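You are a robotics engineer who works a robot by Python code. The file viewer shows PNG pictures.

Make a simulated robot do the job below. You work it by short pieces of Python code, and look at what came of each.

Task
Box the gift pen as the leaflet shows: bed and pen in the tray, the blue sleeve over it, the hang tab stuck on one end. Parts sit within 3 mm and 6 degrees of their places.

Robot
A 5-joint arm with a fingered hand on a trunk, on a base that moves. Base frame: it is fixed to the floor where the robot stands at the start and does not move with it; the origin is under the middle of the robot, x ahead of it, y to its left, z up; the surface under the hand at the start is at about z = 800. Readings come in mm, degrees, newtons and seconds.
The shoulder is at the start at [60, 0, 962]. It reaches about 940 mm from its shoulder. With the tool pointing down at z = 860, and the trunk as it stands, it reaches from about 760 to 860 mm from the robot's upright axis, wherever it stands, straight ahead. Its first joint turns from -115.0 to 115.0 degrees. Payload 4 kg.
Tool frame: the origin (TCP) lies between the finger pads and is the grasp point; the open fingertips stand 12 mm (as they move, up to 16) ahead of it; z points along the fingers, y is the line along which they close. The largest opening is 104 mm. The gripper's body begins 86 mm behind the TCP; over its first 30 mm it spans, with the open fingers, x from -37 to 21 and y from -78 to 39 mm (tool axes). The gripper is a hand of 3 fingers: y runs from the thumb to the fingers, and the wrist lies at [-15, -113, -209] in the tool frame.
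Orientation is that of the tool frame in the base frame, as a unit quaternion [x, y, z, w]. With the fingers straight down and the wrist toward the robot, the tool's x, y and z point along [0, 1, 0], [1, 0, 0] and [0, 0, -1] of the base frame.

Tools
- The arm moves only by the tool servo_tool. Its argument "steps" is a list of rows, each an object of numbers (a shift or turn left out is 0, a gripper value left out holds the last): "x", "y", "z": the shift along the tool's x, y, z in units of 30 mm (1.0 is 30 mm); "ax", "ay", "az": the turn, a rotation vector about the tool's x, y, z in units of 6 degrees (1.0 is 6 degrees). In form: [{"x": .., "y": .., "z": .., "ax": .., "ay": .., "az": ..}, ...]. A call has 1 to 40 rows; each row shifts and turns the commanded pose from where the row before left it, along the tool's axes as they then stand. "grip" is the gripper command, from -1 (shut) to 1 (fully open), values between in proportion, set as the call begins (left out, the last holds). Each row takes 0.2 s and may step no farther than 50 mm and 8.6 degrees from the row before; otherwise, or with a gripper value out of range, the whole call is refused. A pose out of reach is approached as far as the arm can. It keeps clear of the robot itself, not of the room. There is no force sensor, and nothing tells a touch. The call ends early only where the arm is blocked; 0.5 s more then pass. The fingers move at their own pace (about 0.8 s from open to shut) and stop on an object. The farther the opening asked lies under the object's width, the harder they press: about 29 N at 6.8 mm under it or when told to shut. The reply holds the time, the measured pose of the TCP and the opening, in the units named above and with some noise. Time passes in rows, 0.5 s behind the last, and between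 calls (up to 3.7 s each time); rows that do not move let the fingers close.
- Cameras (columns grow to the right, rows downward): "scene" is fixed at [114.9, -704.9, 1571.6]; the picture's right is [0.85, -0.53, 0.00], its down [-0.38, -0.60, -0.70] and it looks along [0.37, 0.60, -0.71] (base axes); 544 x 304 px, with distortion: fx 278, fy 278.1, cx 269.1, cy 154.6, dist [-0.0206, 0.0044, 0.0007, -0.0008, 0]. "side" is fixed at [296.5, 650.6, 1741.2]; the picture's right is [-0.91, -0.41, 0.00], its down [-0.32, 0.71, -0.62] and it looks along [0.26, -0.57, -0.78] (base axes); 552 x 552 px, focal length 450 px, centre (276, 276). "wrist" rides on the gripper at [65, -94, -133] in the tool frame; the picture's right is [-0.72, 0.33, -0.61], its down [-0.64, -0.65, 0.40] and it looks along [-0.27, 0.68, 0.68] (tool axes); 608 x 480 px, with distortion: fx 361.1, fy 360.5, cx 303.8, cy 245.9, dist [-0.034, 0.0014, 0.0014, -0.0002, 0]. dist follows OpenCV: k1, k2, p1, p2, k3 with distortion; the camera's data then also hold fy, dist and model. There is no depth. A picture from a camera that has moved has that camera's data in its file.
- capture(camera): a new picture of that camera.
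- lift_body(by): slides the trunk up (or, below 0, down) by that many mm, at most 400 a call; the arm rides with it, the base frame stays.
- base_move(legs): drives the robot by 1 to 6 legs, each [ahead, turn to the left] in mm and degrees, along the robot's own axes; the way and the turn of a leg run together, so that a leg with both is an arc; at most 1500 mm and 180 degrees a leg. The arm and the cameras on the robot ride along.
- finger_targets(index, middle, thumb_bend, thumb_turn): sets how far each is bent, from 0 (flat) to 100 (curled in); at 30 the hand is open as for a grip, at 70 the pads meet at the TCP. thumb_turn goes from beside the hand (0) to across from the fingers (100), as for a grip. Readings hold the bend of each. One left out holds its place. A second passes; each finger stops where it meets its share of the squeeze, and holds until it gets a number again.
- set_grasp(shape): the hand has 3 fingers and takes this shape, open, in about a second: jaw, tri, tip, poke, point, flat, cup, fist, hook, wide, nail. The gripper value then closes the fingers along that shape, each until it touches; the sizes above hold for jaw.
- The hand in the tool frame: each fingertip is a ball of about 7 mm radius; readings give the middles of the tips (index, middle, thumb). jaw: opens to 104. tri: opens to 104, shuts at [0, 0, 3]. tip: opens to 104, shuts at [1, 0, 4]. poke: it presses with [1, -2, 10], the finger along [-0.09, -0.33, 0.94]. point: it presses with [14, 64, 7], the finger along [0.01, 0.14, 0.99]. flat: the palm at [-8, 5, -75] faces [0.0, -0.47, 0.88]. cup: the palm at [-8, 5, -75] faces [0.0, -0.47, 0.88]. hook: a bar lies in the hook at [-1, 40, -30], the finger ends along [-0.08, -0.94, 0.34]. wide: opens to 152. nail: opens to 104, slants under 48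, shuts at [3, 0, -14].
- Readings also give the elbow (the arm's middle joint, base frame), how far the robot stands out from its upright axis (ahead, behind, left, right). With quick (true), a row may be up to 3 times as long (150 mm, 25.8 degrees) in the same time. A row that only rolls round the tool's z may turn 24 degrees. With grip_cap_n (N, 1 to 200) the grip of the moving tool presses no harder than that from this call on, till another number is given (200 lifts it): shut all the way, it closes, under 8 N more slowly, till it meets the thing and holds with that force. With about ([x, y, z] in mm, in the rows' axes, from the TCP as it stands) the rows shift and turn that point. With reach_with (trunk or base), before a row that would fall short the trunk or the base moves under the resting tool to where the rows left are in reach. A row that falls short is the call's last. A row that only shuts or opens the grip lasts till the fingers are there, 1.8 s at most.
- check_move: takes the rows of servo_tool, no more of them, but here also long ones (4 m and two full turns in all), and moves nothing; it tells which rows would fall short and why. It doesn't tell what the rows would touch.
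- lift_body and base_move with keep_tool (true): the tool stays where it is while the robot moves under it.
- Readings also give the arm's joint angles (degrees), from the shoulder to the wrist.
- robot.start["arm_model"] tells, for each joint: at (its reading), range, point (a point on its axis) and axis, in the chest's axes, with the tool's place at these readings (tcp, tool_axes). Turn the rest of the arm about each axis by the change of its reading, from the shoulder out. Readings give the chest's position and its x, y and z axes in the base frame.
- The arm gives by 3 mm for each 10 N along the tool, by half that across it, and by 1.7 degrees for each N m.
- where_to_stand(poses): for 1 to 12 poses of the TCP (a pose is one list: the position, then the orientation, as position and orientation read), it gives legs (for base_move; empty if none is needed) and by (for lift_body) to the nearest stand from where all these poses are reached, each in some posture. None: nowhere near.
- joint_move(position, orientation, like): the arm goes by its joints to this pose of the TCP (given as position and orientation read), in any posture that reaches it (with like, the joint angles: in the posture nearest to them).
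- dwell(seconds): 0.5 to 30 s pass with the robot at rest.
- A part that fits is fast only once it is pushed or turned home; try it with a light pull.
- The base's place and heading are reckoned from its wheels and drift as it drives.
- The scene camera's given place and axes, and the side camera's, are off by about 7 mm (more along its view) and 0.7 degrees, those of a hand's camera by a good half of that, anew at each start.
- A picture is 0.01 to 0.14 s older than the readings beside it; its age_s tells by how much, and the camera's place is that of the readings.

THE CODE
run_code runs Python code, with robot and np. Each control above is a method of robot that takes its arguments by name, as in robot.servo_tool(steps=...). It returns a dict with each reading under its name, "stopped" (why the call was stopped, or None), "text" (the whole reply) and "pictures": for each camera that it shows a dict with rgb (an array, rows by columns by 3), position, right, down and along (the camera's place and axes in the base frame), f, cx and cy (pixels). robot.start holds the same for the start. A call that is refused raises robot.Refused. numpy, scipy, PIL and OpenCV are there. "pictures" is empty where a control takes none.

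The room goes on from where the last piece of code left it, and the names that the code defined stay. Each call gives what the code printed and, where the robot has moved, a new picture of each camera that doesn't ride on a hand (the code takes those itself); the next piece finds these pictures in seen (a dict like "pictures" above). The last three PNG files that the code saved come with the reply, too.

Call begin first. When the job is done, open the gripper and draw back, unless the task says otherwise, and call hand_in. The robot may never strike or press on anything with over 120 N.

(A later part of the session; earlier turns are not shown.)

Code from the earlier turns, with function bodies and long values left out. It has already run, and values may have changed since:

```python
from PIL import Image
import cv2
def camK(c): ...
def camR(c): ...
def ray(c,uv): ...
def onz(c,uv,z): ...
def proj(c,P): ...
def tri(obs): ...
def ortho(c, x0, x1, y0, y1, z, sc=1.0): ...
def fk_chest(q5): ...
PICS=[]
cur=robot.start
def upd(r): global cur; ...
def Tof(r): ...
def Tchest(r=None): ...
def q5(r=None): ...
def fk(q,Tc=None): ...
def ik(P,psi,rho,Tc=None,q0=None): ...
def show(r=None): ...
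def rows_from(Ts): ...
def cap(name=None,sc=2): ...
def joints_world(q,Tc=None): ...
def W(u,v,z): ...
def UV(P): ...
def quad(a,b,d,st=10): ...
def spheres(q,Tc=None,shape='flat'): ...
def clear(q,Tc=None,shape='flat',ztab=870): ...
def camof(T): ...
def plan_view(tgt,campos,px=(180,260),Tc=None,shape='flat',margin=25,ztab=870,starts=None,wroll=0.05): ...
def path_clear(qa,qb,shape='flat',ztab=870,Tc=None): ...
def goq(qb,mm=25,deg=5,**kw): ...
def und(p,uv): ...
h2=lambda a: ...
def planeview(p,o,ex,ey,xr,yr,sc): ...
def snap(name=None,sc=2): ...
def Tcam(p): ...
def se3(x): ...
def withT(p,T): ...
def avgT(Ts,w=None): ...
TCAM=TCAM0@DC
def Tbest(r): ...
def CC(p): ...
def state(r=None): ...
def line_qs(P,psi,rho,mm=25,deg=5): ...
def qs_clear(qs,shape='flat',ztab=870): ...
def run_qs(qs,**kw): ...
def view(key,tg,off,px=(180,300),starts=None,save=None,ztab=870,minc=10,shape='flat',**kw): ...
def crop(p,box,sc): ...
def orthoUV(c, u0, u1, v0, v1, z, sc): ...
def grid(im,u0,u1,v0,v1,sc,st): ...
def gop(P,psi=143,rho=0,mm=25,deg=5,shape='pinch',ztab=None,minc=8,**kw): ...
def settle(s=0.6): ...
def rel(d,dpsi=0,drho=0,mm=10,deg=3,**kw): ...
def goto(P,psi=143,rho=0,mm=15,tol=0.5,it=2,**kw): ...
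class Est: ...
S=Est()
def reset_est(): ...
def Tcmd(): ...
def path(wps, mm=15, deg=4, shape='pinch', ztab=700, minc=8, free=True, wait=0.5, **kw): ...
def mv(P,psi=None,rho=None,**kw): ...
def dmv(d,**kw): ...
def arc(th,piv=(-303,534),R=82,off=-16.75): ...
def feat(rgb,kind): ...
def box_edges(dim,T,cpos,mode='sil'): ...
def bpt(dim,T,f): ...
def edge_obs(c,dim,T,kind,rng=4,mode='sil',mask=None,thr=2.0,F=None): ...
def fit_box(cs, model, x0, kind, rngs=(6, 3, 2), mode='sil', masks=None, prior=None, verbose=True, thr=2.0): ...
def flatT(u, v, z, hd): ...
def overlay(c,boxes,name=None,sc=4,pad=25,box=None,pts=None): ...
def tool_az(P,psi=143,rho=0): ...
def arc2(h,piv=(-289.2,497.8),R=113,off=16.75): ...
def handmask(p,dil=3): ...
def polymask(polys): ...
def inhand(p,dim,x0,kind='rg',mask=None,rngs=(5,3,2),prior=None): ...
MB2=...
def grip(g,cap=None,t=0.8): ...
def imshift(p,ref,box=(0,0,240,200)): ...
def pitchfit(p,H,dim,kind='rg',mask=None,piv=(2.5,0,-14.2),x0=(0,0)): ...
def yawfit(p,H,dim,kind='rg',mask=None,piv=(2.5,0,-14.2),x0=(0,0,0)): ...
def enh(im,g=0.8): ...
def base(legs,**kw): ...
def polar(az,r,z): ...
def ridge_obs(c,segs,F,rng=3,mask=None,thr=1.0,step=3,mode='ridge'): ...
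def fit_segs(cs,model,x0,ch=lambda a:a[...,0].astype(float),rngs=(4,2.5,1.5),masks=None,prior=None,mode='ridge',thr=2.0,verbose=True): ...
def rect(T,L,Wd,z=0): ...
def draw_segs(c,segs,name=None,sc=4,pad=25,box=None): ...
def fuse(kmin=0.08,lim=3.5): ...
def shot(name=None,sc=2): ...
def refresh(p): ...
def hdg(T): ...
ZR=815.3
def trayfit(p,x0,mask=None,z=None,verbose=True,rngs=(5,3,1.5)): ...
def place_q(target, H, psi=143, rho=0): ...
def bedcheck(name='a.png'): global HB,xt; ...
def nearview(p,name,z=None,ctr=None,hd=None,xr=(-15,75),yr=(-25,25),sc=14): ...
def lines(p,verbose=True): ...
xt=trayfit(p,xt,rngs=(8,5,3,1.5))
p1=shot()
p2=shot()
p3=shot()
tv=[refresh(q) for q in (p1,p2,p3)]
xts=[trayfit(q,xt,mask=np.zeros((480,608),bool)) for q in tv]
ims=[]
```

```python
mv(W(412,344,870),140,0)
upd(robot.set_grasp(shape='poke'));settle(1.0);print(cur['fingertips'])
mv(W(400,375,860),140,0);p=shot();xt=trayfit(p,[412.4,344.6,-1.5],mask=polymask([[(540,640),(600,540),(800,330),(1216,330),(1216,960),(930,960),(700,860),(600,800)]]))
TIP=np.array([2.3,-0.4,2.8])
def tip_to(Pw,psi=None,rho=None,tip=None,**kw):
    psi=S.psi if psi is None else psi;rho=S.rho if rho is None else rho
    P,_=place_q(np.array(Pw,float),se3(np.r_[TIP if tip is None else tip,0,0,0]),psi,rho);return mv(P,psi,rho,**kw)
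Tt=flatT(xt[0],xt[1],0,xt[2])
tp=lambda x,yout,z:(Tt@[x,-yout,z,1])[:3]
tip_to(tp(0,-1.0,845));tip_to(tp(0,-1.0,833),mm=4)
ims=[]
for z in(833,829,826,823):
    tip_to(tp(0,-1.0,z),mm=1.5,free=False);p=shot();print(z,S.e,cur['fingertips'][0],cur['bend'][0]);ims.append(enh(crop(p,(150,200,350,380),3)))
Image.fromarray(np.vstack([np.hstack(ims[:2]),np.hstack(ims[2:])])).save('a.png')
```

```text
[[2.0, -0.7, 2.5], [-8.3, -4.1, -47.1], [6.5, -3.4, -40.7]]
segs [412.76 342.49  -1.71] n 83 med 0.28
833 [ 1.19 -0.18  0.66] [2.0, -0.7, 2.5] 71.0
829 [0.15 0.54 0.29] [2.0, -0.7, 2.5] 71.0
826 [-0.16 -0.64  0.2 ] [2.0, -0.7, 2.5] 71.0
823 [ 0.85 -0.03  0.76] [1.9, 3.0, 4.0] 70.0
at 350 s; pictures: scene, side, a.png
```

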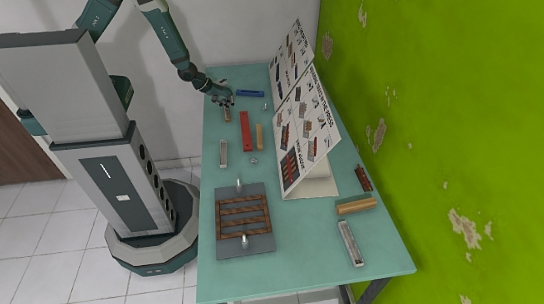

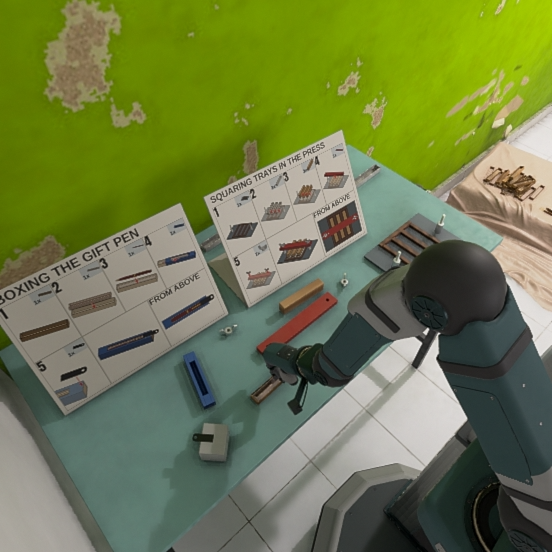

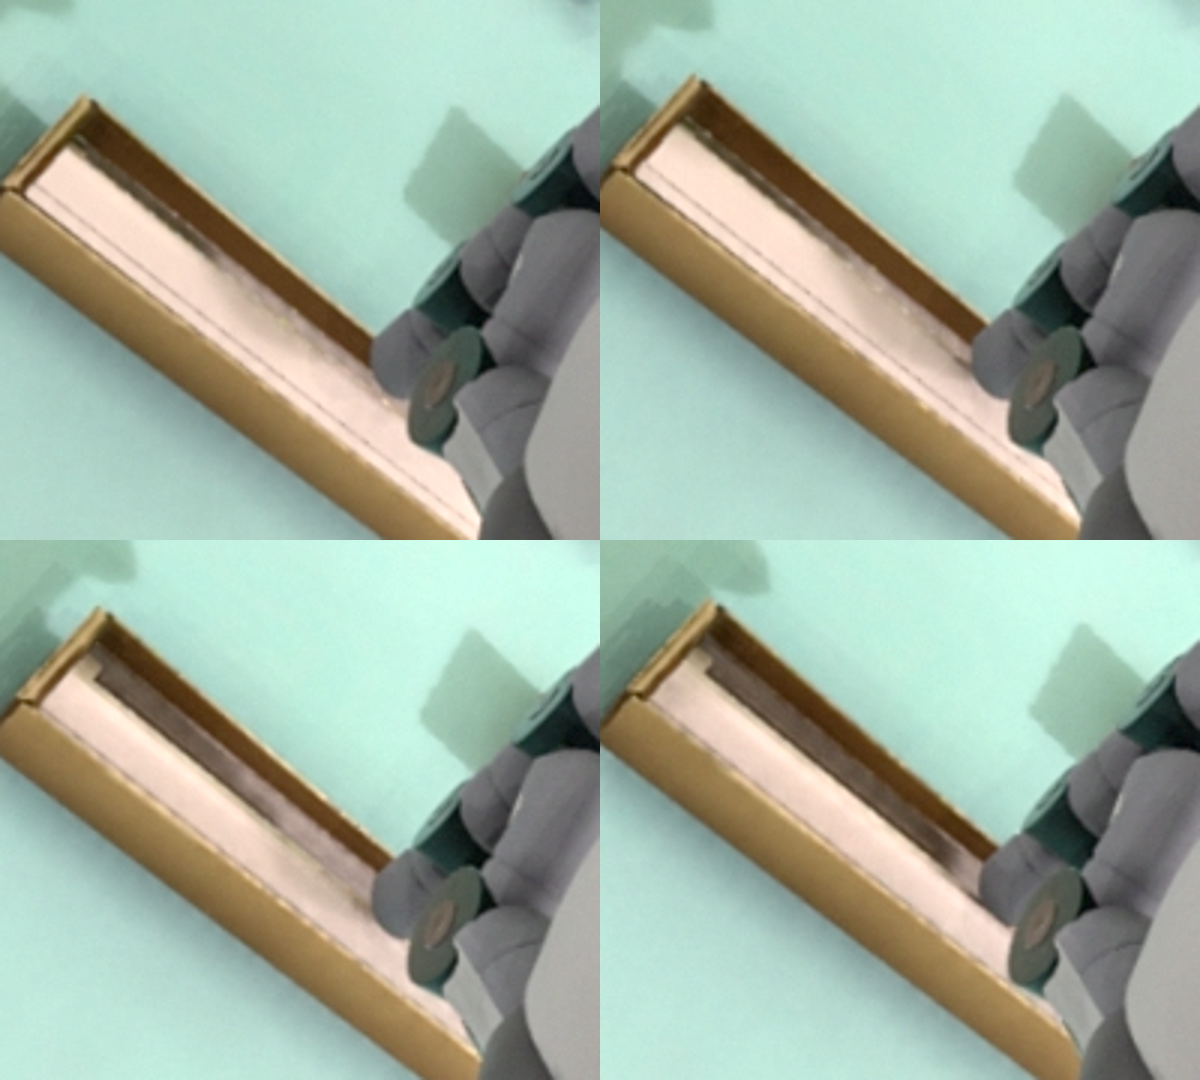

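```python
def rectv(q,xr=(-72,15),yr=(-26,20),sc=8,x_=None):
    x_=xt if x_ is None else x_
    Tt=flatT(x_[0],x_[1],ZR,x_[2]);im=enh(planeview(q,Tt[:3,3],-Tt[:3,0],-Tt[:3,1],xr,yr,sc))
    for y in range(-30,30,2): cv2.line(im,(0,int((yr[1]-y)*sc)),(20 if y%10==0 else 8,int((yr[1]-y)*sc)),(255,0,0),1)
    return im
ims=[rectv(withT(q,q['T']@TCAM)) for q in PICS[-4:]]
Image.fromarray(np.vstack([np.hstack(ims[:2]),np.hstack(ims[2:])])).save('a.png')
```

```text
at 350 s; pictures: a.png
```

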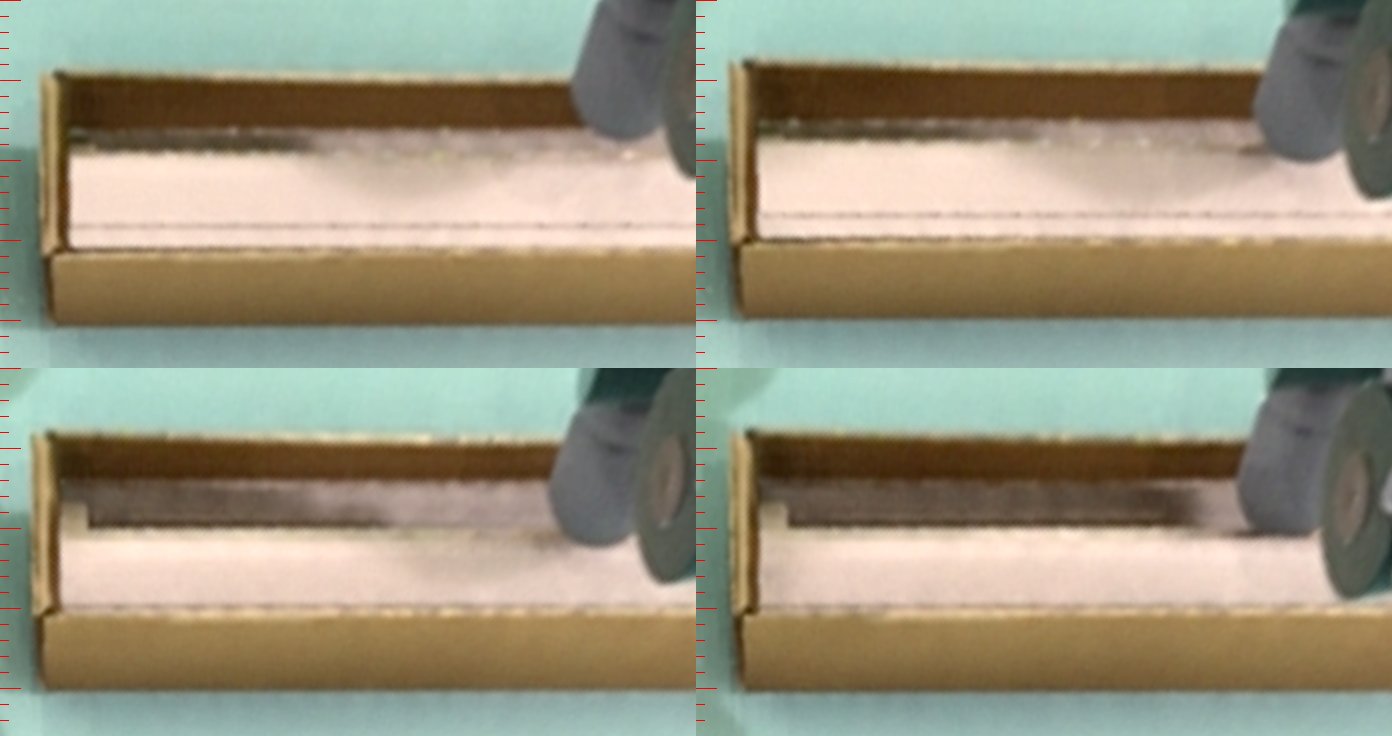

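```python
tip_to(tp(0,-1.0,836),mm=4);p=shot();print(cur['fingertips'][0])
ims=[rectv(p)]
tip_to(tp(0,-4.2,834),mm=4);tip_to(tp(0,-4.2,829),mm=2,free=False);p=shot();ims.append(rectv(p))
for y_,z in((-4.8,826.5),(-5.5,824),(-6,821.5),(-6.2,819)):
    tip_to(tp(0,y_,z),mm=1.5,free=False);p=shot();print(z,S.e,cur['fingertips'][0],cur['bend'][0]);ims.append(rectv(p))
Image.fromarray(np.vstack([np.hstack(ims[:2]),np.hstack(ims[2:4]),np.hstack(ims[4:])])).save('a.png')
```

```text
[1.3, 0.9, 3.7]
826.5 [-0.66 -0.73  0.61] [1.3, 0.9, 3.7] 71.0
824 [ 0.68 -1.04  2.13] [1.3, 0.9, 3.7] 71.0
821.5 [ 0.84 -0.67  3.54] [1.3, 0.9, 3.7] 71.0
819 [ 0.9  -0.67  5.6 ] [2.5, -0.4, 2.5] 71.0
at 359 s; pictures: scene, side, a.png
```

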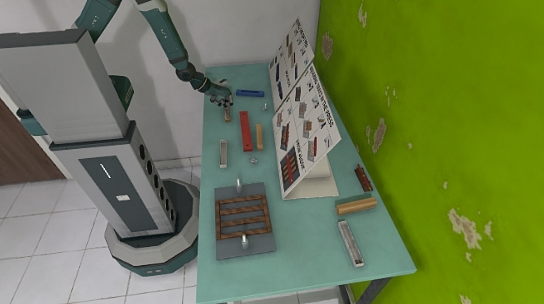

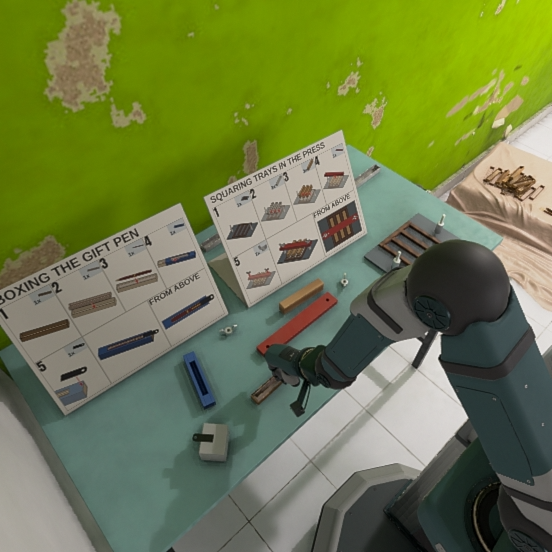

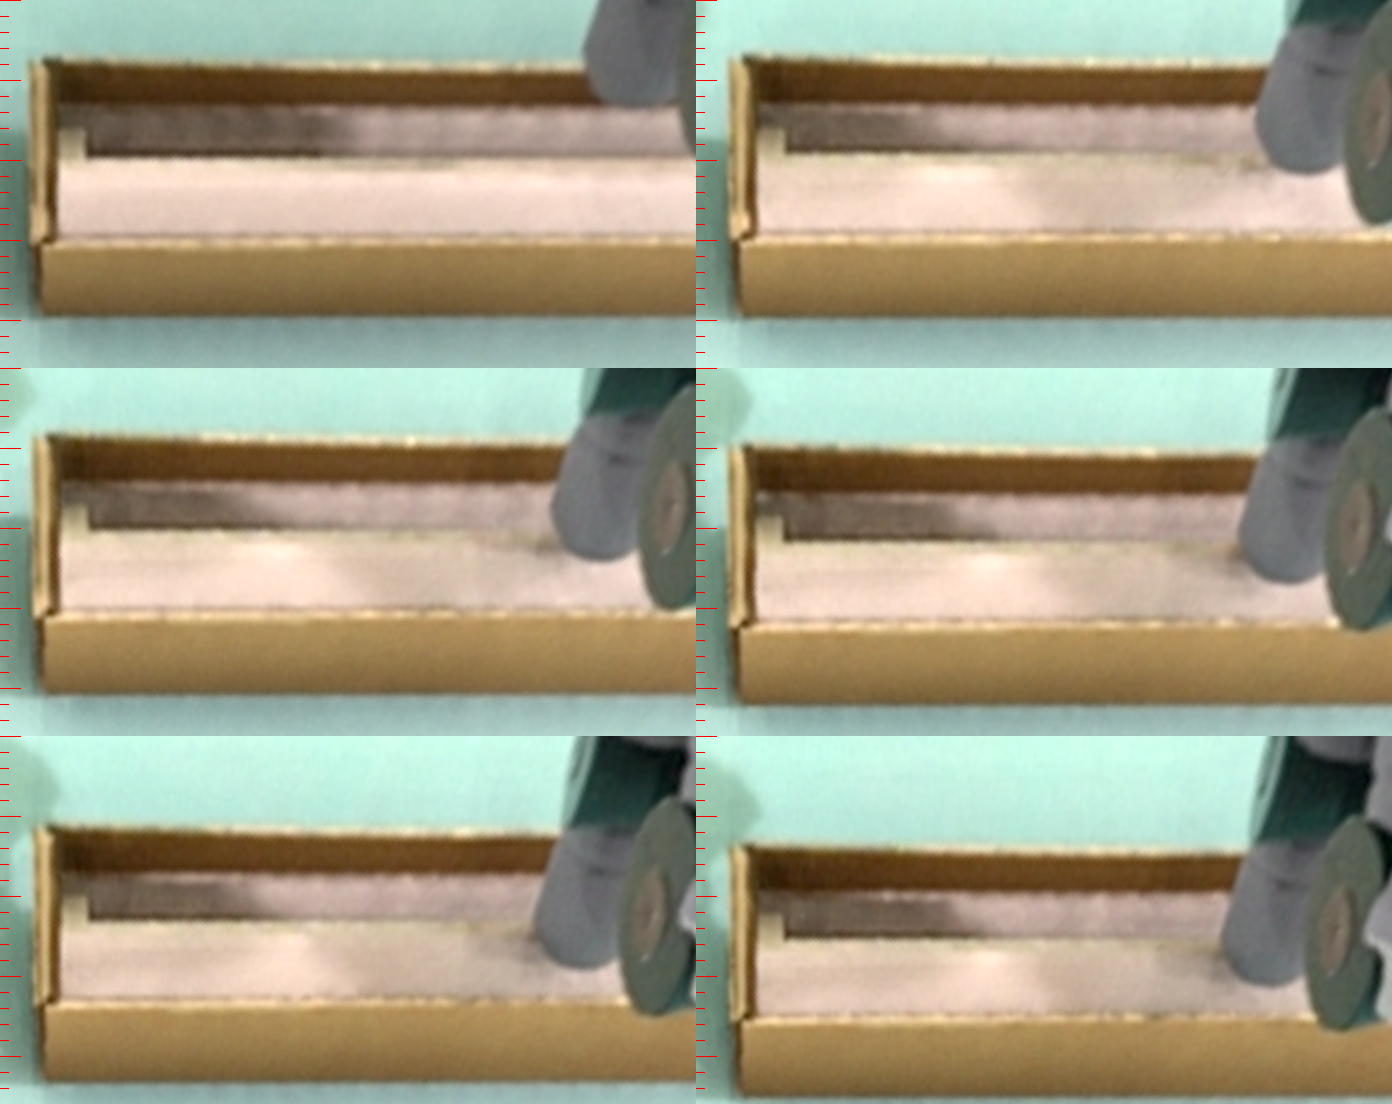

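```python
ims=[rectv(shot())]
for i in range(3):
    settle(5);p=shot();print(avgT([Tof(cur),fk(q5(),S.Tc)])[:3,3]-S.P,cur['fingertips'][0]);ims.append(rectv(p))
Image.fromarray(np.vstack([np.hstack(ims[:2]),np.hstack(ims[2:4])])).save('a.png')
```

```text
[-0.85  0.48  1.99] [3.3, -8.6, -0.7]
[-0.8   0.43  1.99] [3.3, -8.6, -0.7]
[-0.8   0.48  2.09] [3.3, -8.6, -0.7]
at 374 s; pictures: scene, side, a.png
```

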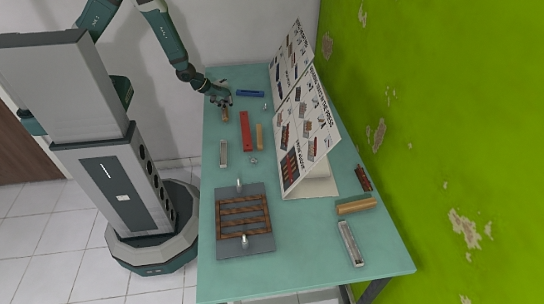

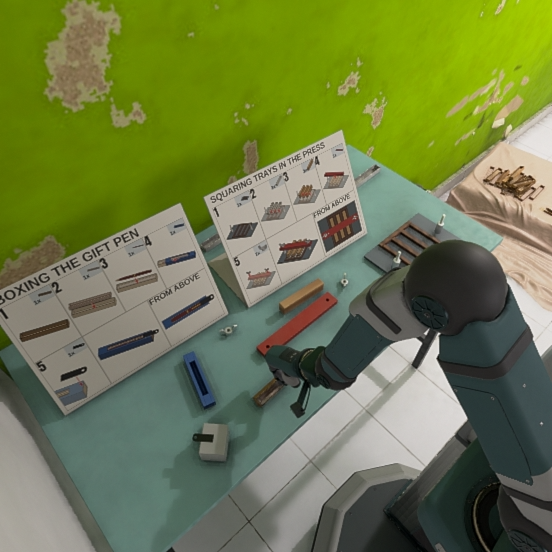

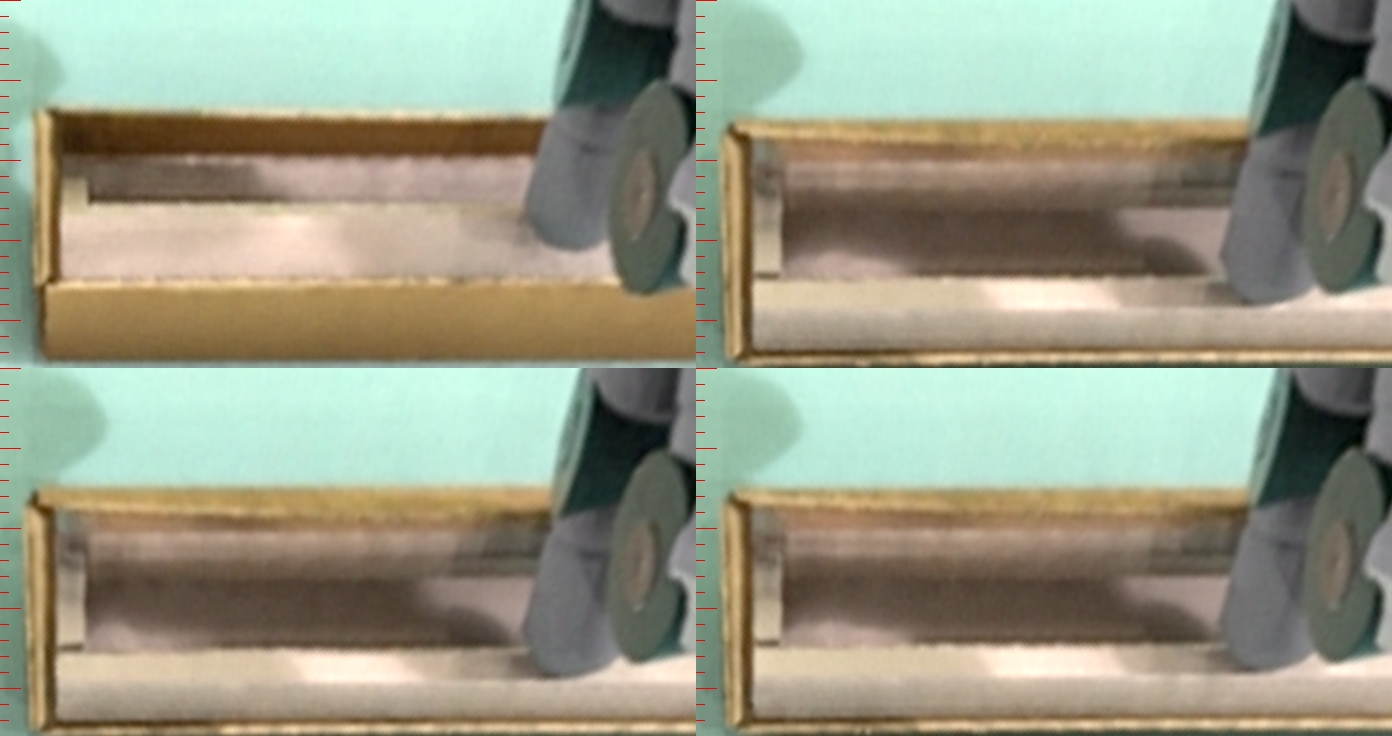

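```python
ims=[]
for y_,z in((-5,822),(-4,825),(-3,829),(-2,838)):
    tip_to(tp(0,y_,z),mm=1.0,free=False);p=shot();print(z,S.e,cur['fingertips'][0],cur['bend'][0]);ims.append(rectv(p,yr=(-30,20)))
Image.fromarray(np.vstack([np.hstack(ims[:2]),np.hstack(ims[2:4])])).save('a.png')
```

```text
822 [-0.59  0.46  1.23] [2.9, -4.6, 0.0] 73.0
825 [-0.37 -0.4   1.11] [1.4, 1.3, 2.4] 71.0
829 [-0.6  -0.24  0.21] [2.0, 3.0, 3.4] 70.0
838 [-0.97 -0.02 -0.42] [2.9, -0.2, 2.7] 71.0
at 383 s; pictures: scene, side, a.png
```

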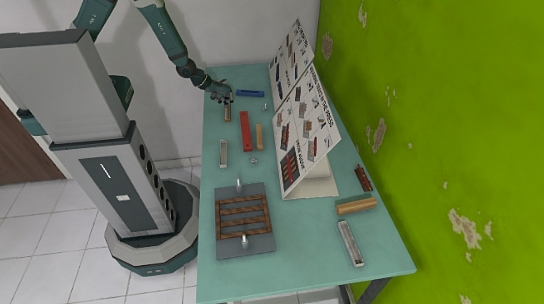

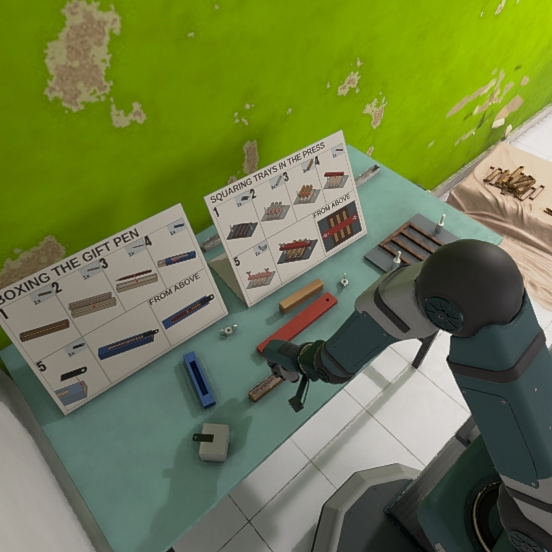

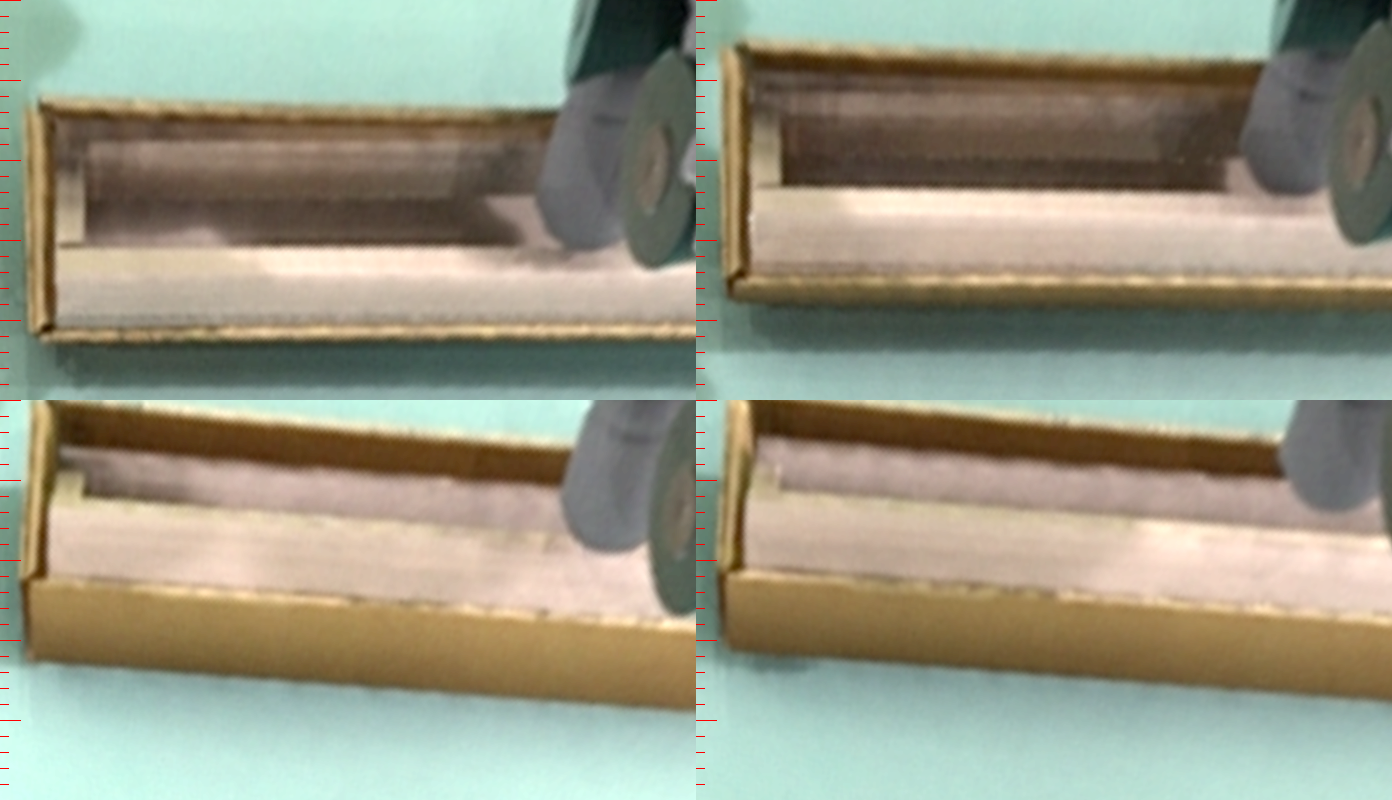

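```python
MP=polymask([[(540,640),(600,540),(800,330),(1216,330),(1216,960),(930,960),(700,860),(600,800)]])
def three(c0=(413,346),xt0=None,name='a.png'):
    out=[]
    for du,dv,z,ps in((12,45,885,143),(25,50,875,165),(0,-5,885,130)):
        mv(W(c0[0]+du,c0[1]+dv,z),ps,0);out.append(shot())
    ims=[];xs=[]
    for q in out:
        x_=trayfit(q,xt0,mask=MP,rngs=(10,6,3,1.5));xs.append(x_)
        Tt=flatT(x_[0],x_[1],ZR,x_[2]);im=enh(planeview(q,Tt[:3,3],-Tt[:3,0],-Tt[:3,1],(-72,72),(-24,18),10))
        for y in range(-20,18,2): cv2.line(im,(0,int((18-y)*10)),(20 if y%10==0 else 8,int((18-y)*10)),(255,0,0),1)
        ims.append(im);cl=np.linalg.inv(Tt)@np.r_[q['position'],1];print('cam: x %.1f yout %.1f z %.1f'%(cl[0],-cl[1],cl[2]))
    Image.fromarray(np.vstack(ims)).save(name);return out,xs
dmv([0,0,30])
tv,xs_=three(xt0=[413.5,346,2])
```

```text
segs [414.19 347.09   2.69] n 75 med 0.22
cam: x 69.6 yout -58.3 z 206.2
segs [415.   346.86   2.9 ] n 91 med 0.16
cam: x 86.9 yout 2.2 z 222.0
segs [414.08 347.61   2.72] n 94 med 0.22
cam: x 54.9 yout -135.3 z 181.4
at 391 s; pictures: scene, side, a.png
```

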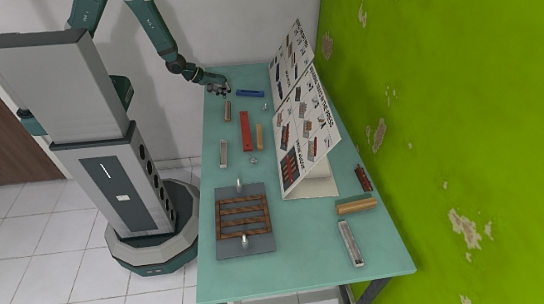

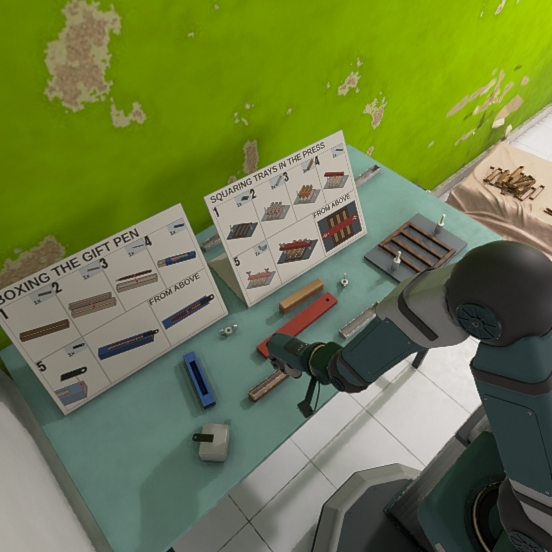

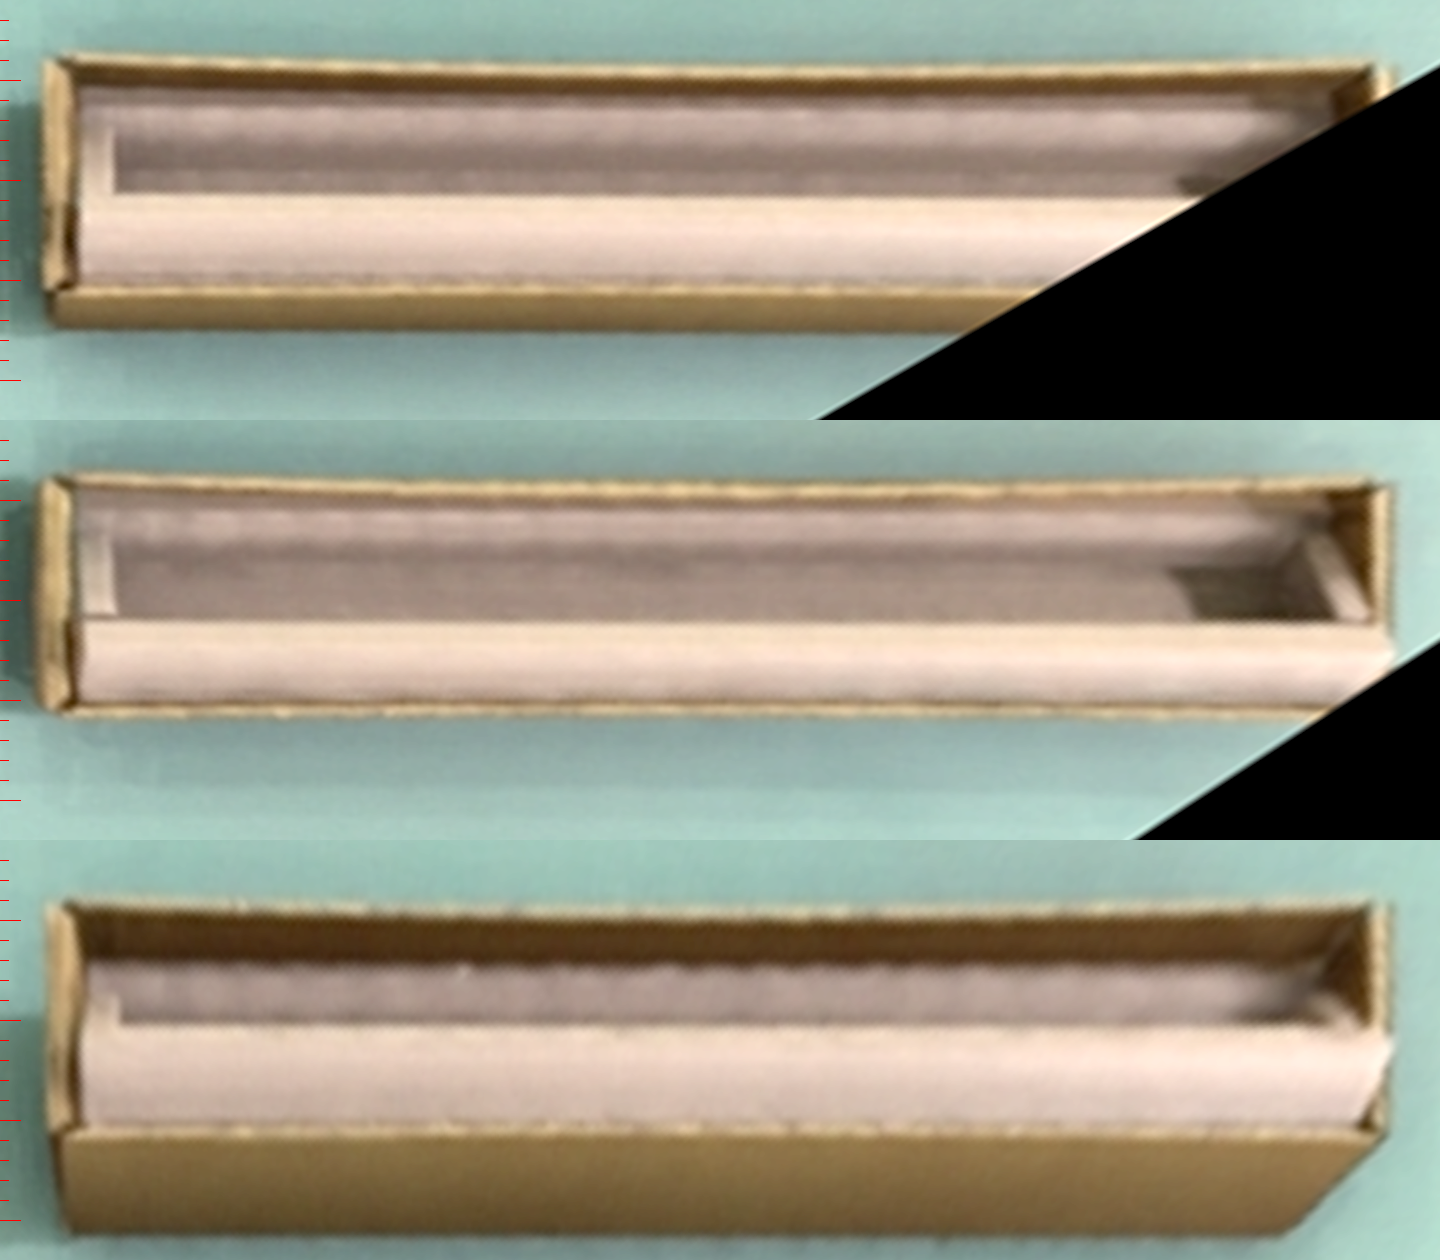

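```python
xt=np.mean(xs_,0);Tt=flatT(xt[0],xt[1],0,xt[2]);TIP=np.array([2.3,0,2.8])
tip_to(tp(0,-5,850),126,0);tip_to(tp(0,-5,832),mm=4);p=shot();ims=[rectv(p)]
x_=trayfit(p,xt,mask=MP)
for z in(827,824,822,820,818):
    tip_to(tp(0,-5,z),mm=1.5,free=False);p=shot();print(z,S.e,cur['fingertips'][0],cur['bend'][0]);ims.append(rectv(p))
    if abs(cur['fingertips'][0][1])>3.2: print('finger gives');break
tip_to(tp(0,-5,834),mm=3);p=shot();last=rectv(p)
ims=(ims+[last]*6)[:7]+[last]
Image.fromarray(np.vstack([np.hstack(ims[i:i+2]) for i in(0,2,4,6)])).save('a.png')
```

```text
segs [415.1  347.44   3.62] n 52 med 0.42
827 [-1.19 -1.37 -0.15] [2.9, -0.2, 2.7] 71.0
824 [-1.11  0.07  1.57] [1.9, -0.2, 2.7] 71.0
822 [-0.52 -0.08  2.48] [1.0, 1.4, 3.2] 71.0
820 [ 1.13 -0.6   3.54] [1.0, 1.4, 3.2] 70.0
818 [ 1.21 -1.3   4.3 ] [1.0, 1.4, 3.2] 71.0
at 402 s; pictures: scene, side, a.png
```

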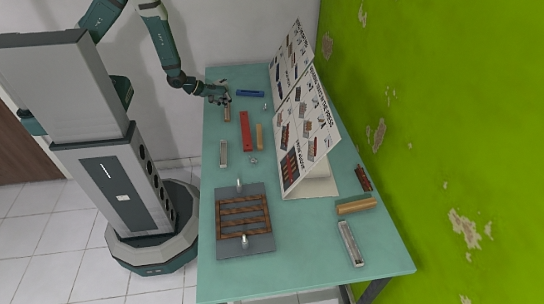

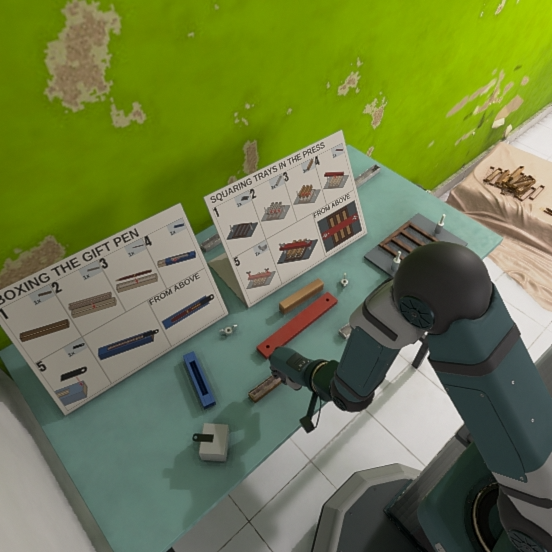

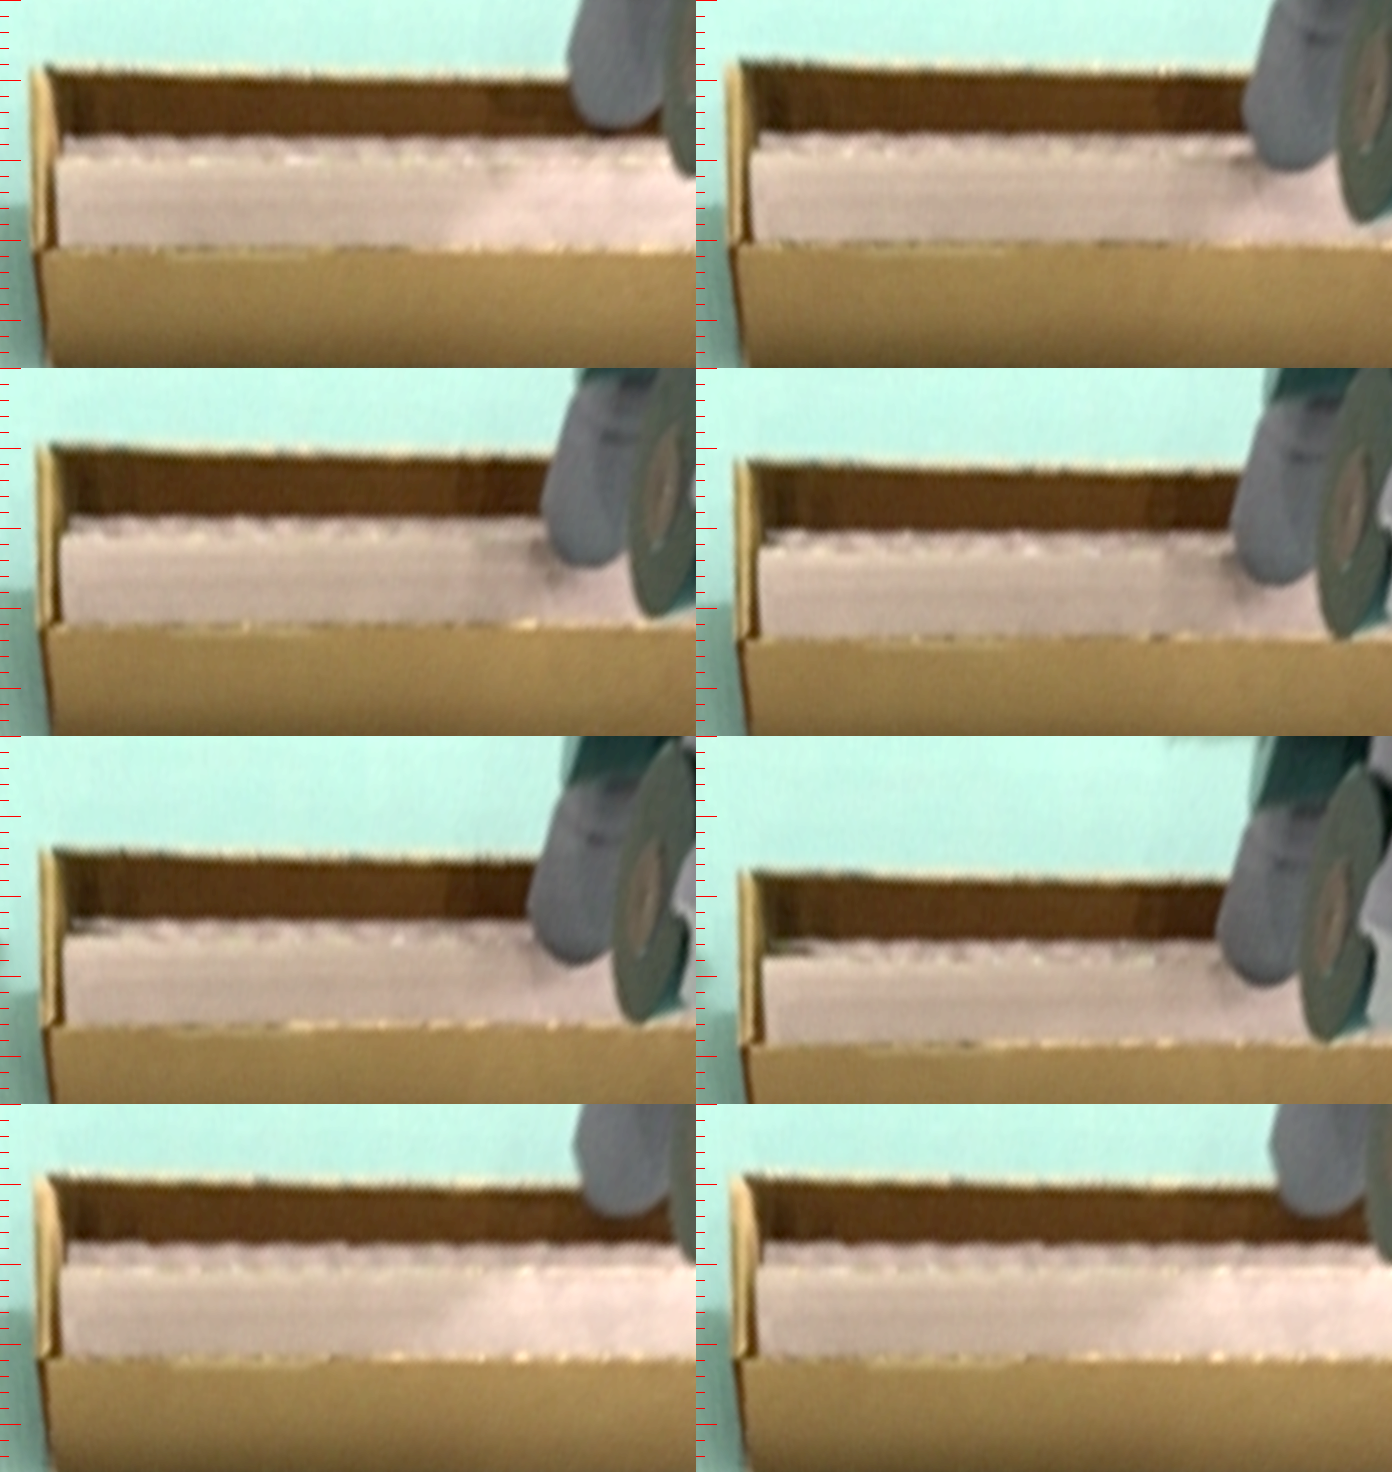

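```python
tvA,xsA=tv,xs_
dmv([0,0,30])
tv,xs_=three(xt0=xt)
import matplotlib;matplotlib.use('Agg');import matplotlib.pyplot as plt
def profile(q,x_,xr=(10,40)):
    Tt=flatT(x_[0],x_[1],ZR,x_[2]);im=planeview(q,Tt[:3,3],-Tt[:3,0],-Tt[:3,1],(-xr[1],-xr[0]),(-16,16),20).astype(float).mean(1)
    return 16-np.arange(len(im))/20,im/im[-5:,1].mean()
def cmp_prof(sets):
    f,ax=plt.subplots(3,1,figsize=(15,11))
    for tv_,xs2,col in sets:
        for a,q,x_ in zip(ax,tv_,xs2):
            y,pr=profile(q,x_);a.plot(y,pr[:,0]/pr[:,0].max(),col);a.plot(y,pr[:,2]/pr[:,2].max(),col+'--');a.set_xticks(range(-16,17));a.grid(True)
    plt.tight_layout();plt.savefig('b.png',dpi=85);plt.close()
cmp_prof([(tvA,xsA,'b'),(tv,xs_,'r')])
```

```text
segs [413.52 345.55   2.62] n 71 med 0.21
cam: x 70.5 yout -56.7 z 206.2
segs [414.14 345.44   2.83] n 89 med 0.2
cam: x 87.9 yout 3.8 z 222.0
segs [415.57 347.09   2.72] n 96 med 0.33
cam: x 53.4 yout -134.7 z 181.3
Traceback (most recent call last):
  File "code67", line 5, in <module>
    import matplotlib;matplotlib.use('Agg');import matplotlib.pyplot as plt
    ^^^^^^^^^^^^^^^^^
ModuleNotFoundError: No module named 'matplotlib'
at 410 s; pictures: scene, side, a.png
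```

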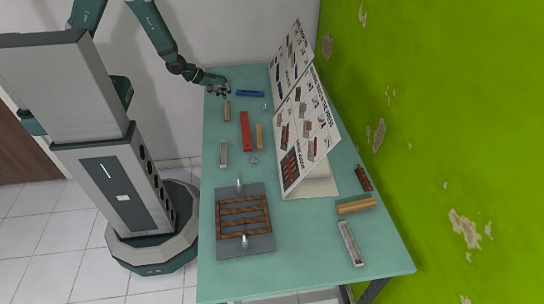

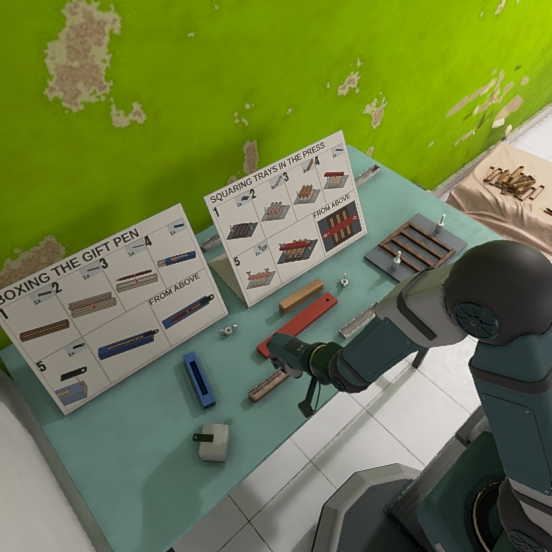

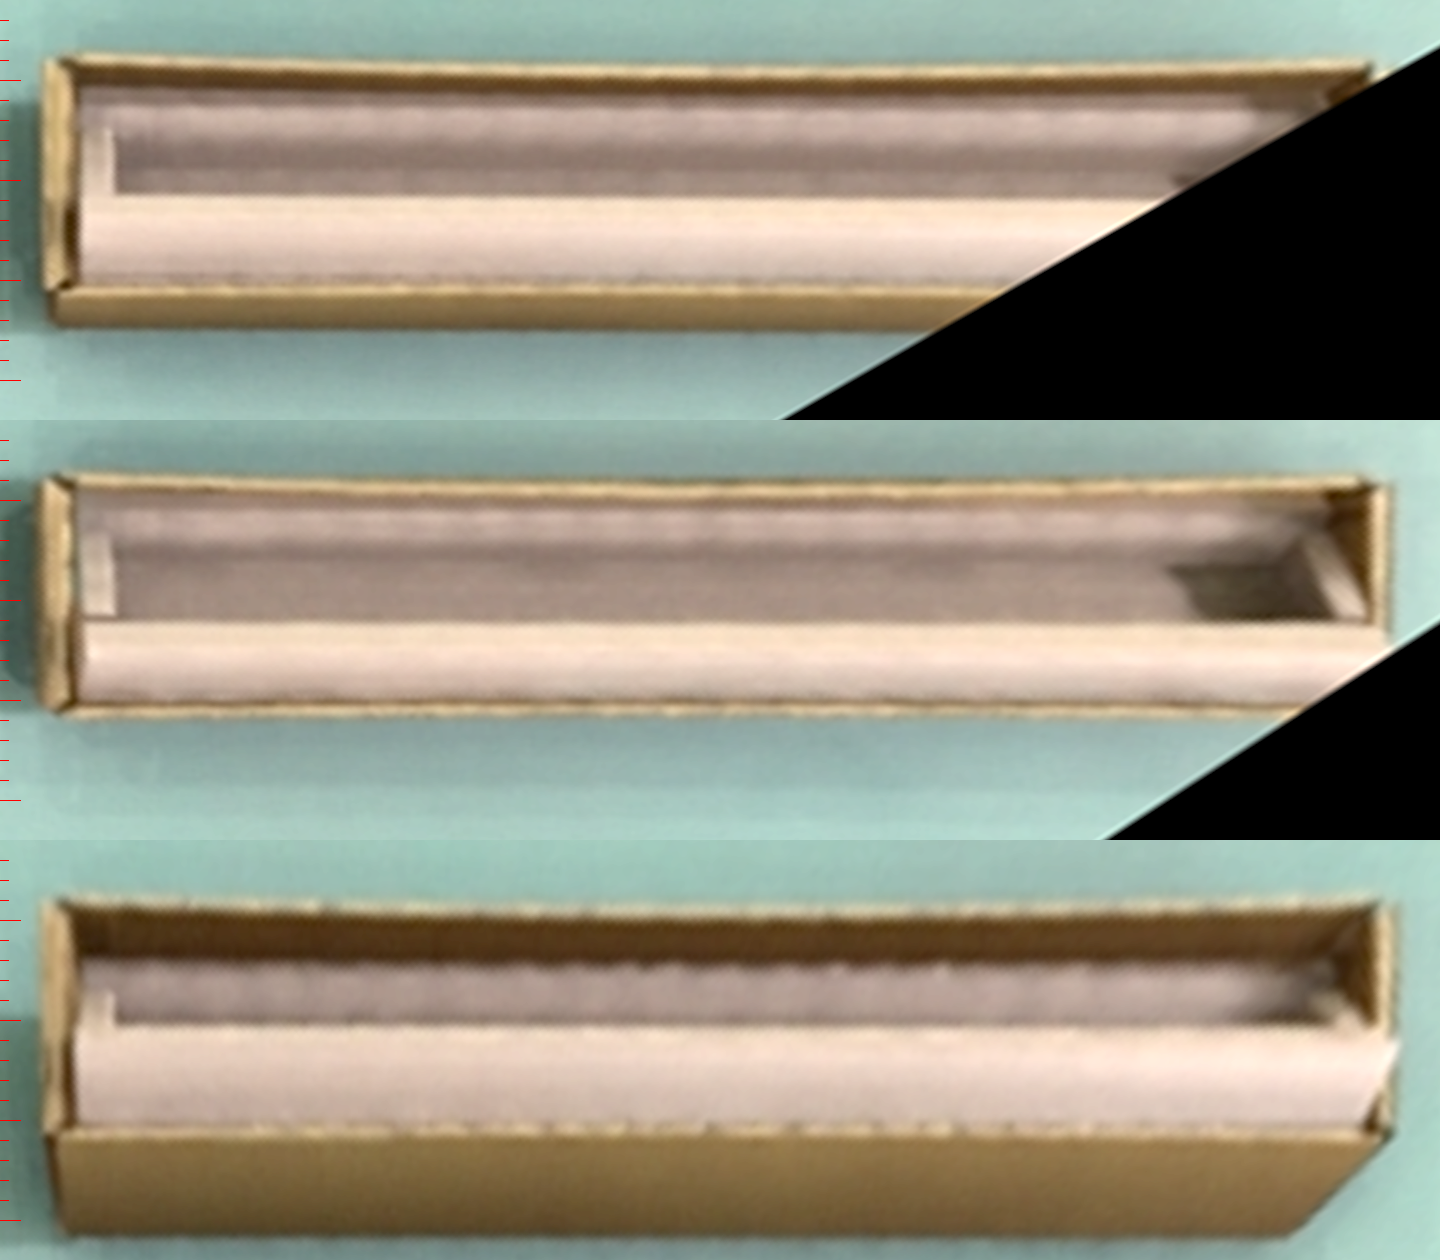

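```python
xt=np.mean(xs_,0);Tt=flatT(xt[0],xt[1],0,xt[2])
mv(W(413,346,880),157,0)
upd(robot.set_grasp(shape='jaw'));grip(-0.3,200)
MID=np.array([-1,-0.4,3.4])
tip_to(tp(0,3.5,850),157,0,tip=MID);p=shot();x_=trayfit(p,xt,mask=MB2,rngs=(6,3,1.5))
tip_to(tp(0,3.5,ZR+4.0),tip=MID,mm=5);p=shot();ims=[enh(crop(p,(130,170,400,420),2.5 if 0 else 3))]
for cap_ in(5,12):
    grip(-0.8,cap_,1.2);p=shot();ims.append(enh(crop(p,(130,170,400,420),3)))
Image.fromarray(np.hstack(ims[:2])).save('a.png');Image.fromarray(ims[2]).save('b.png')
```

```text
grip -0.3 gap 36.5 [[5.9, 25.1, 5.0], [-11.6, 25.2, 4.3], [-0.1, -25.2, 1.2]] [56.0, 56.0, 55.0, 100.0]
segs [415.16 345.28   2.94] n 56 med 0.28
grip -0.8 gap 14.1 [[5.9, 12.0, 3.6], [-11.3, 11.6, 3.8], [-0.4, -15.3, 2.9]] [66.0, 66.0, 64.0, 100.0]
grip -0.8 gap 14.5 [[5.9, 12.0, 3.6], [-11.3, 11.6, 3.8], [-0.4, -15.3, 2.9]] [66.0, 66.0, 64.0, 100.0]
at 428 s; pictures: scene, side, a.png, b.png
```

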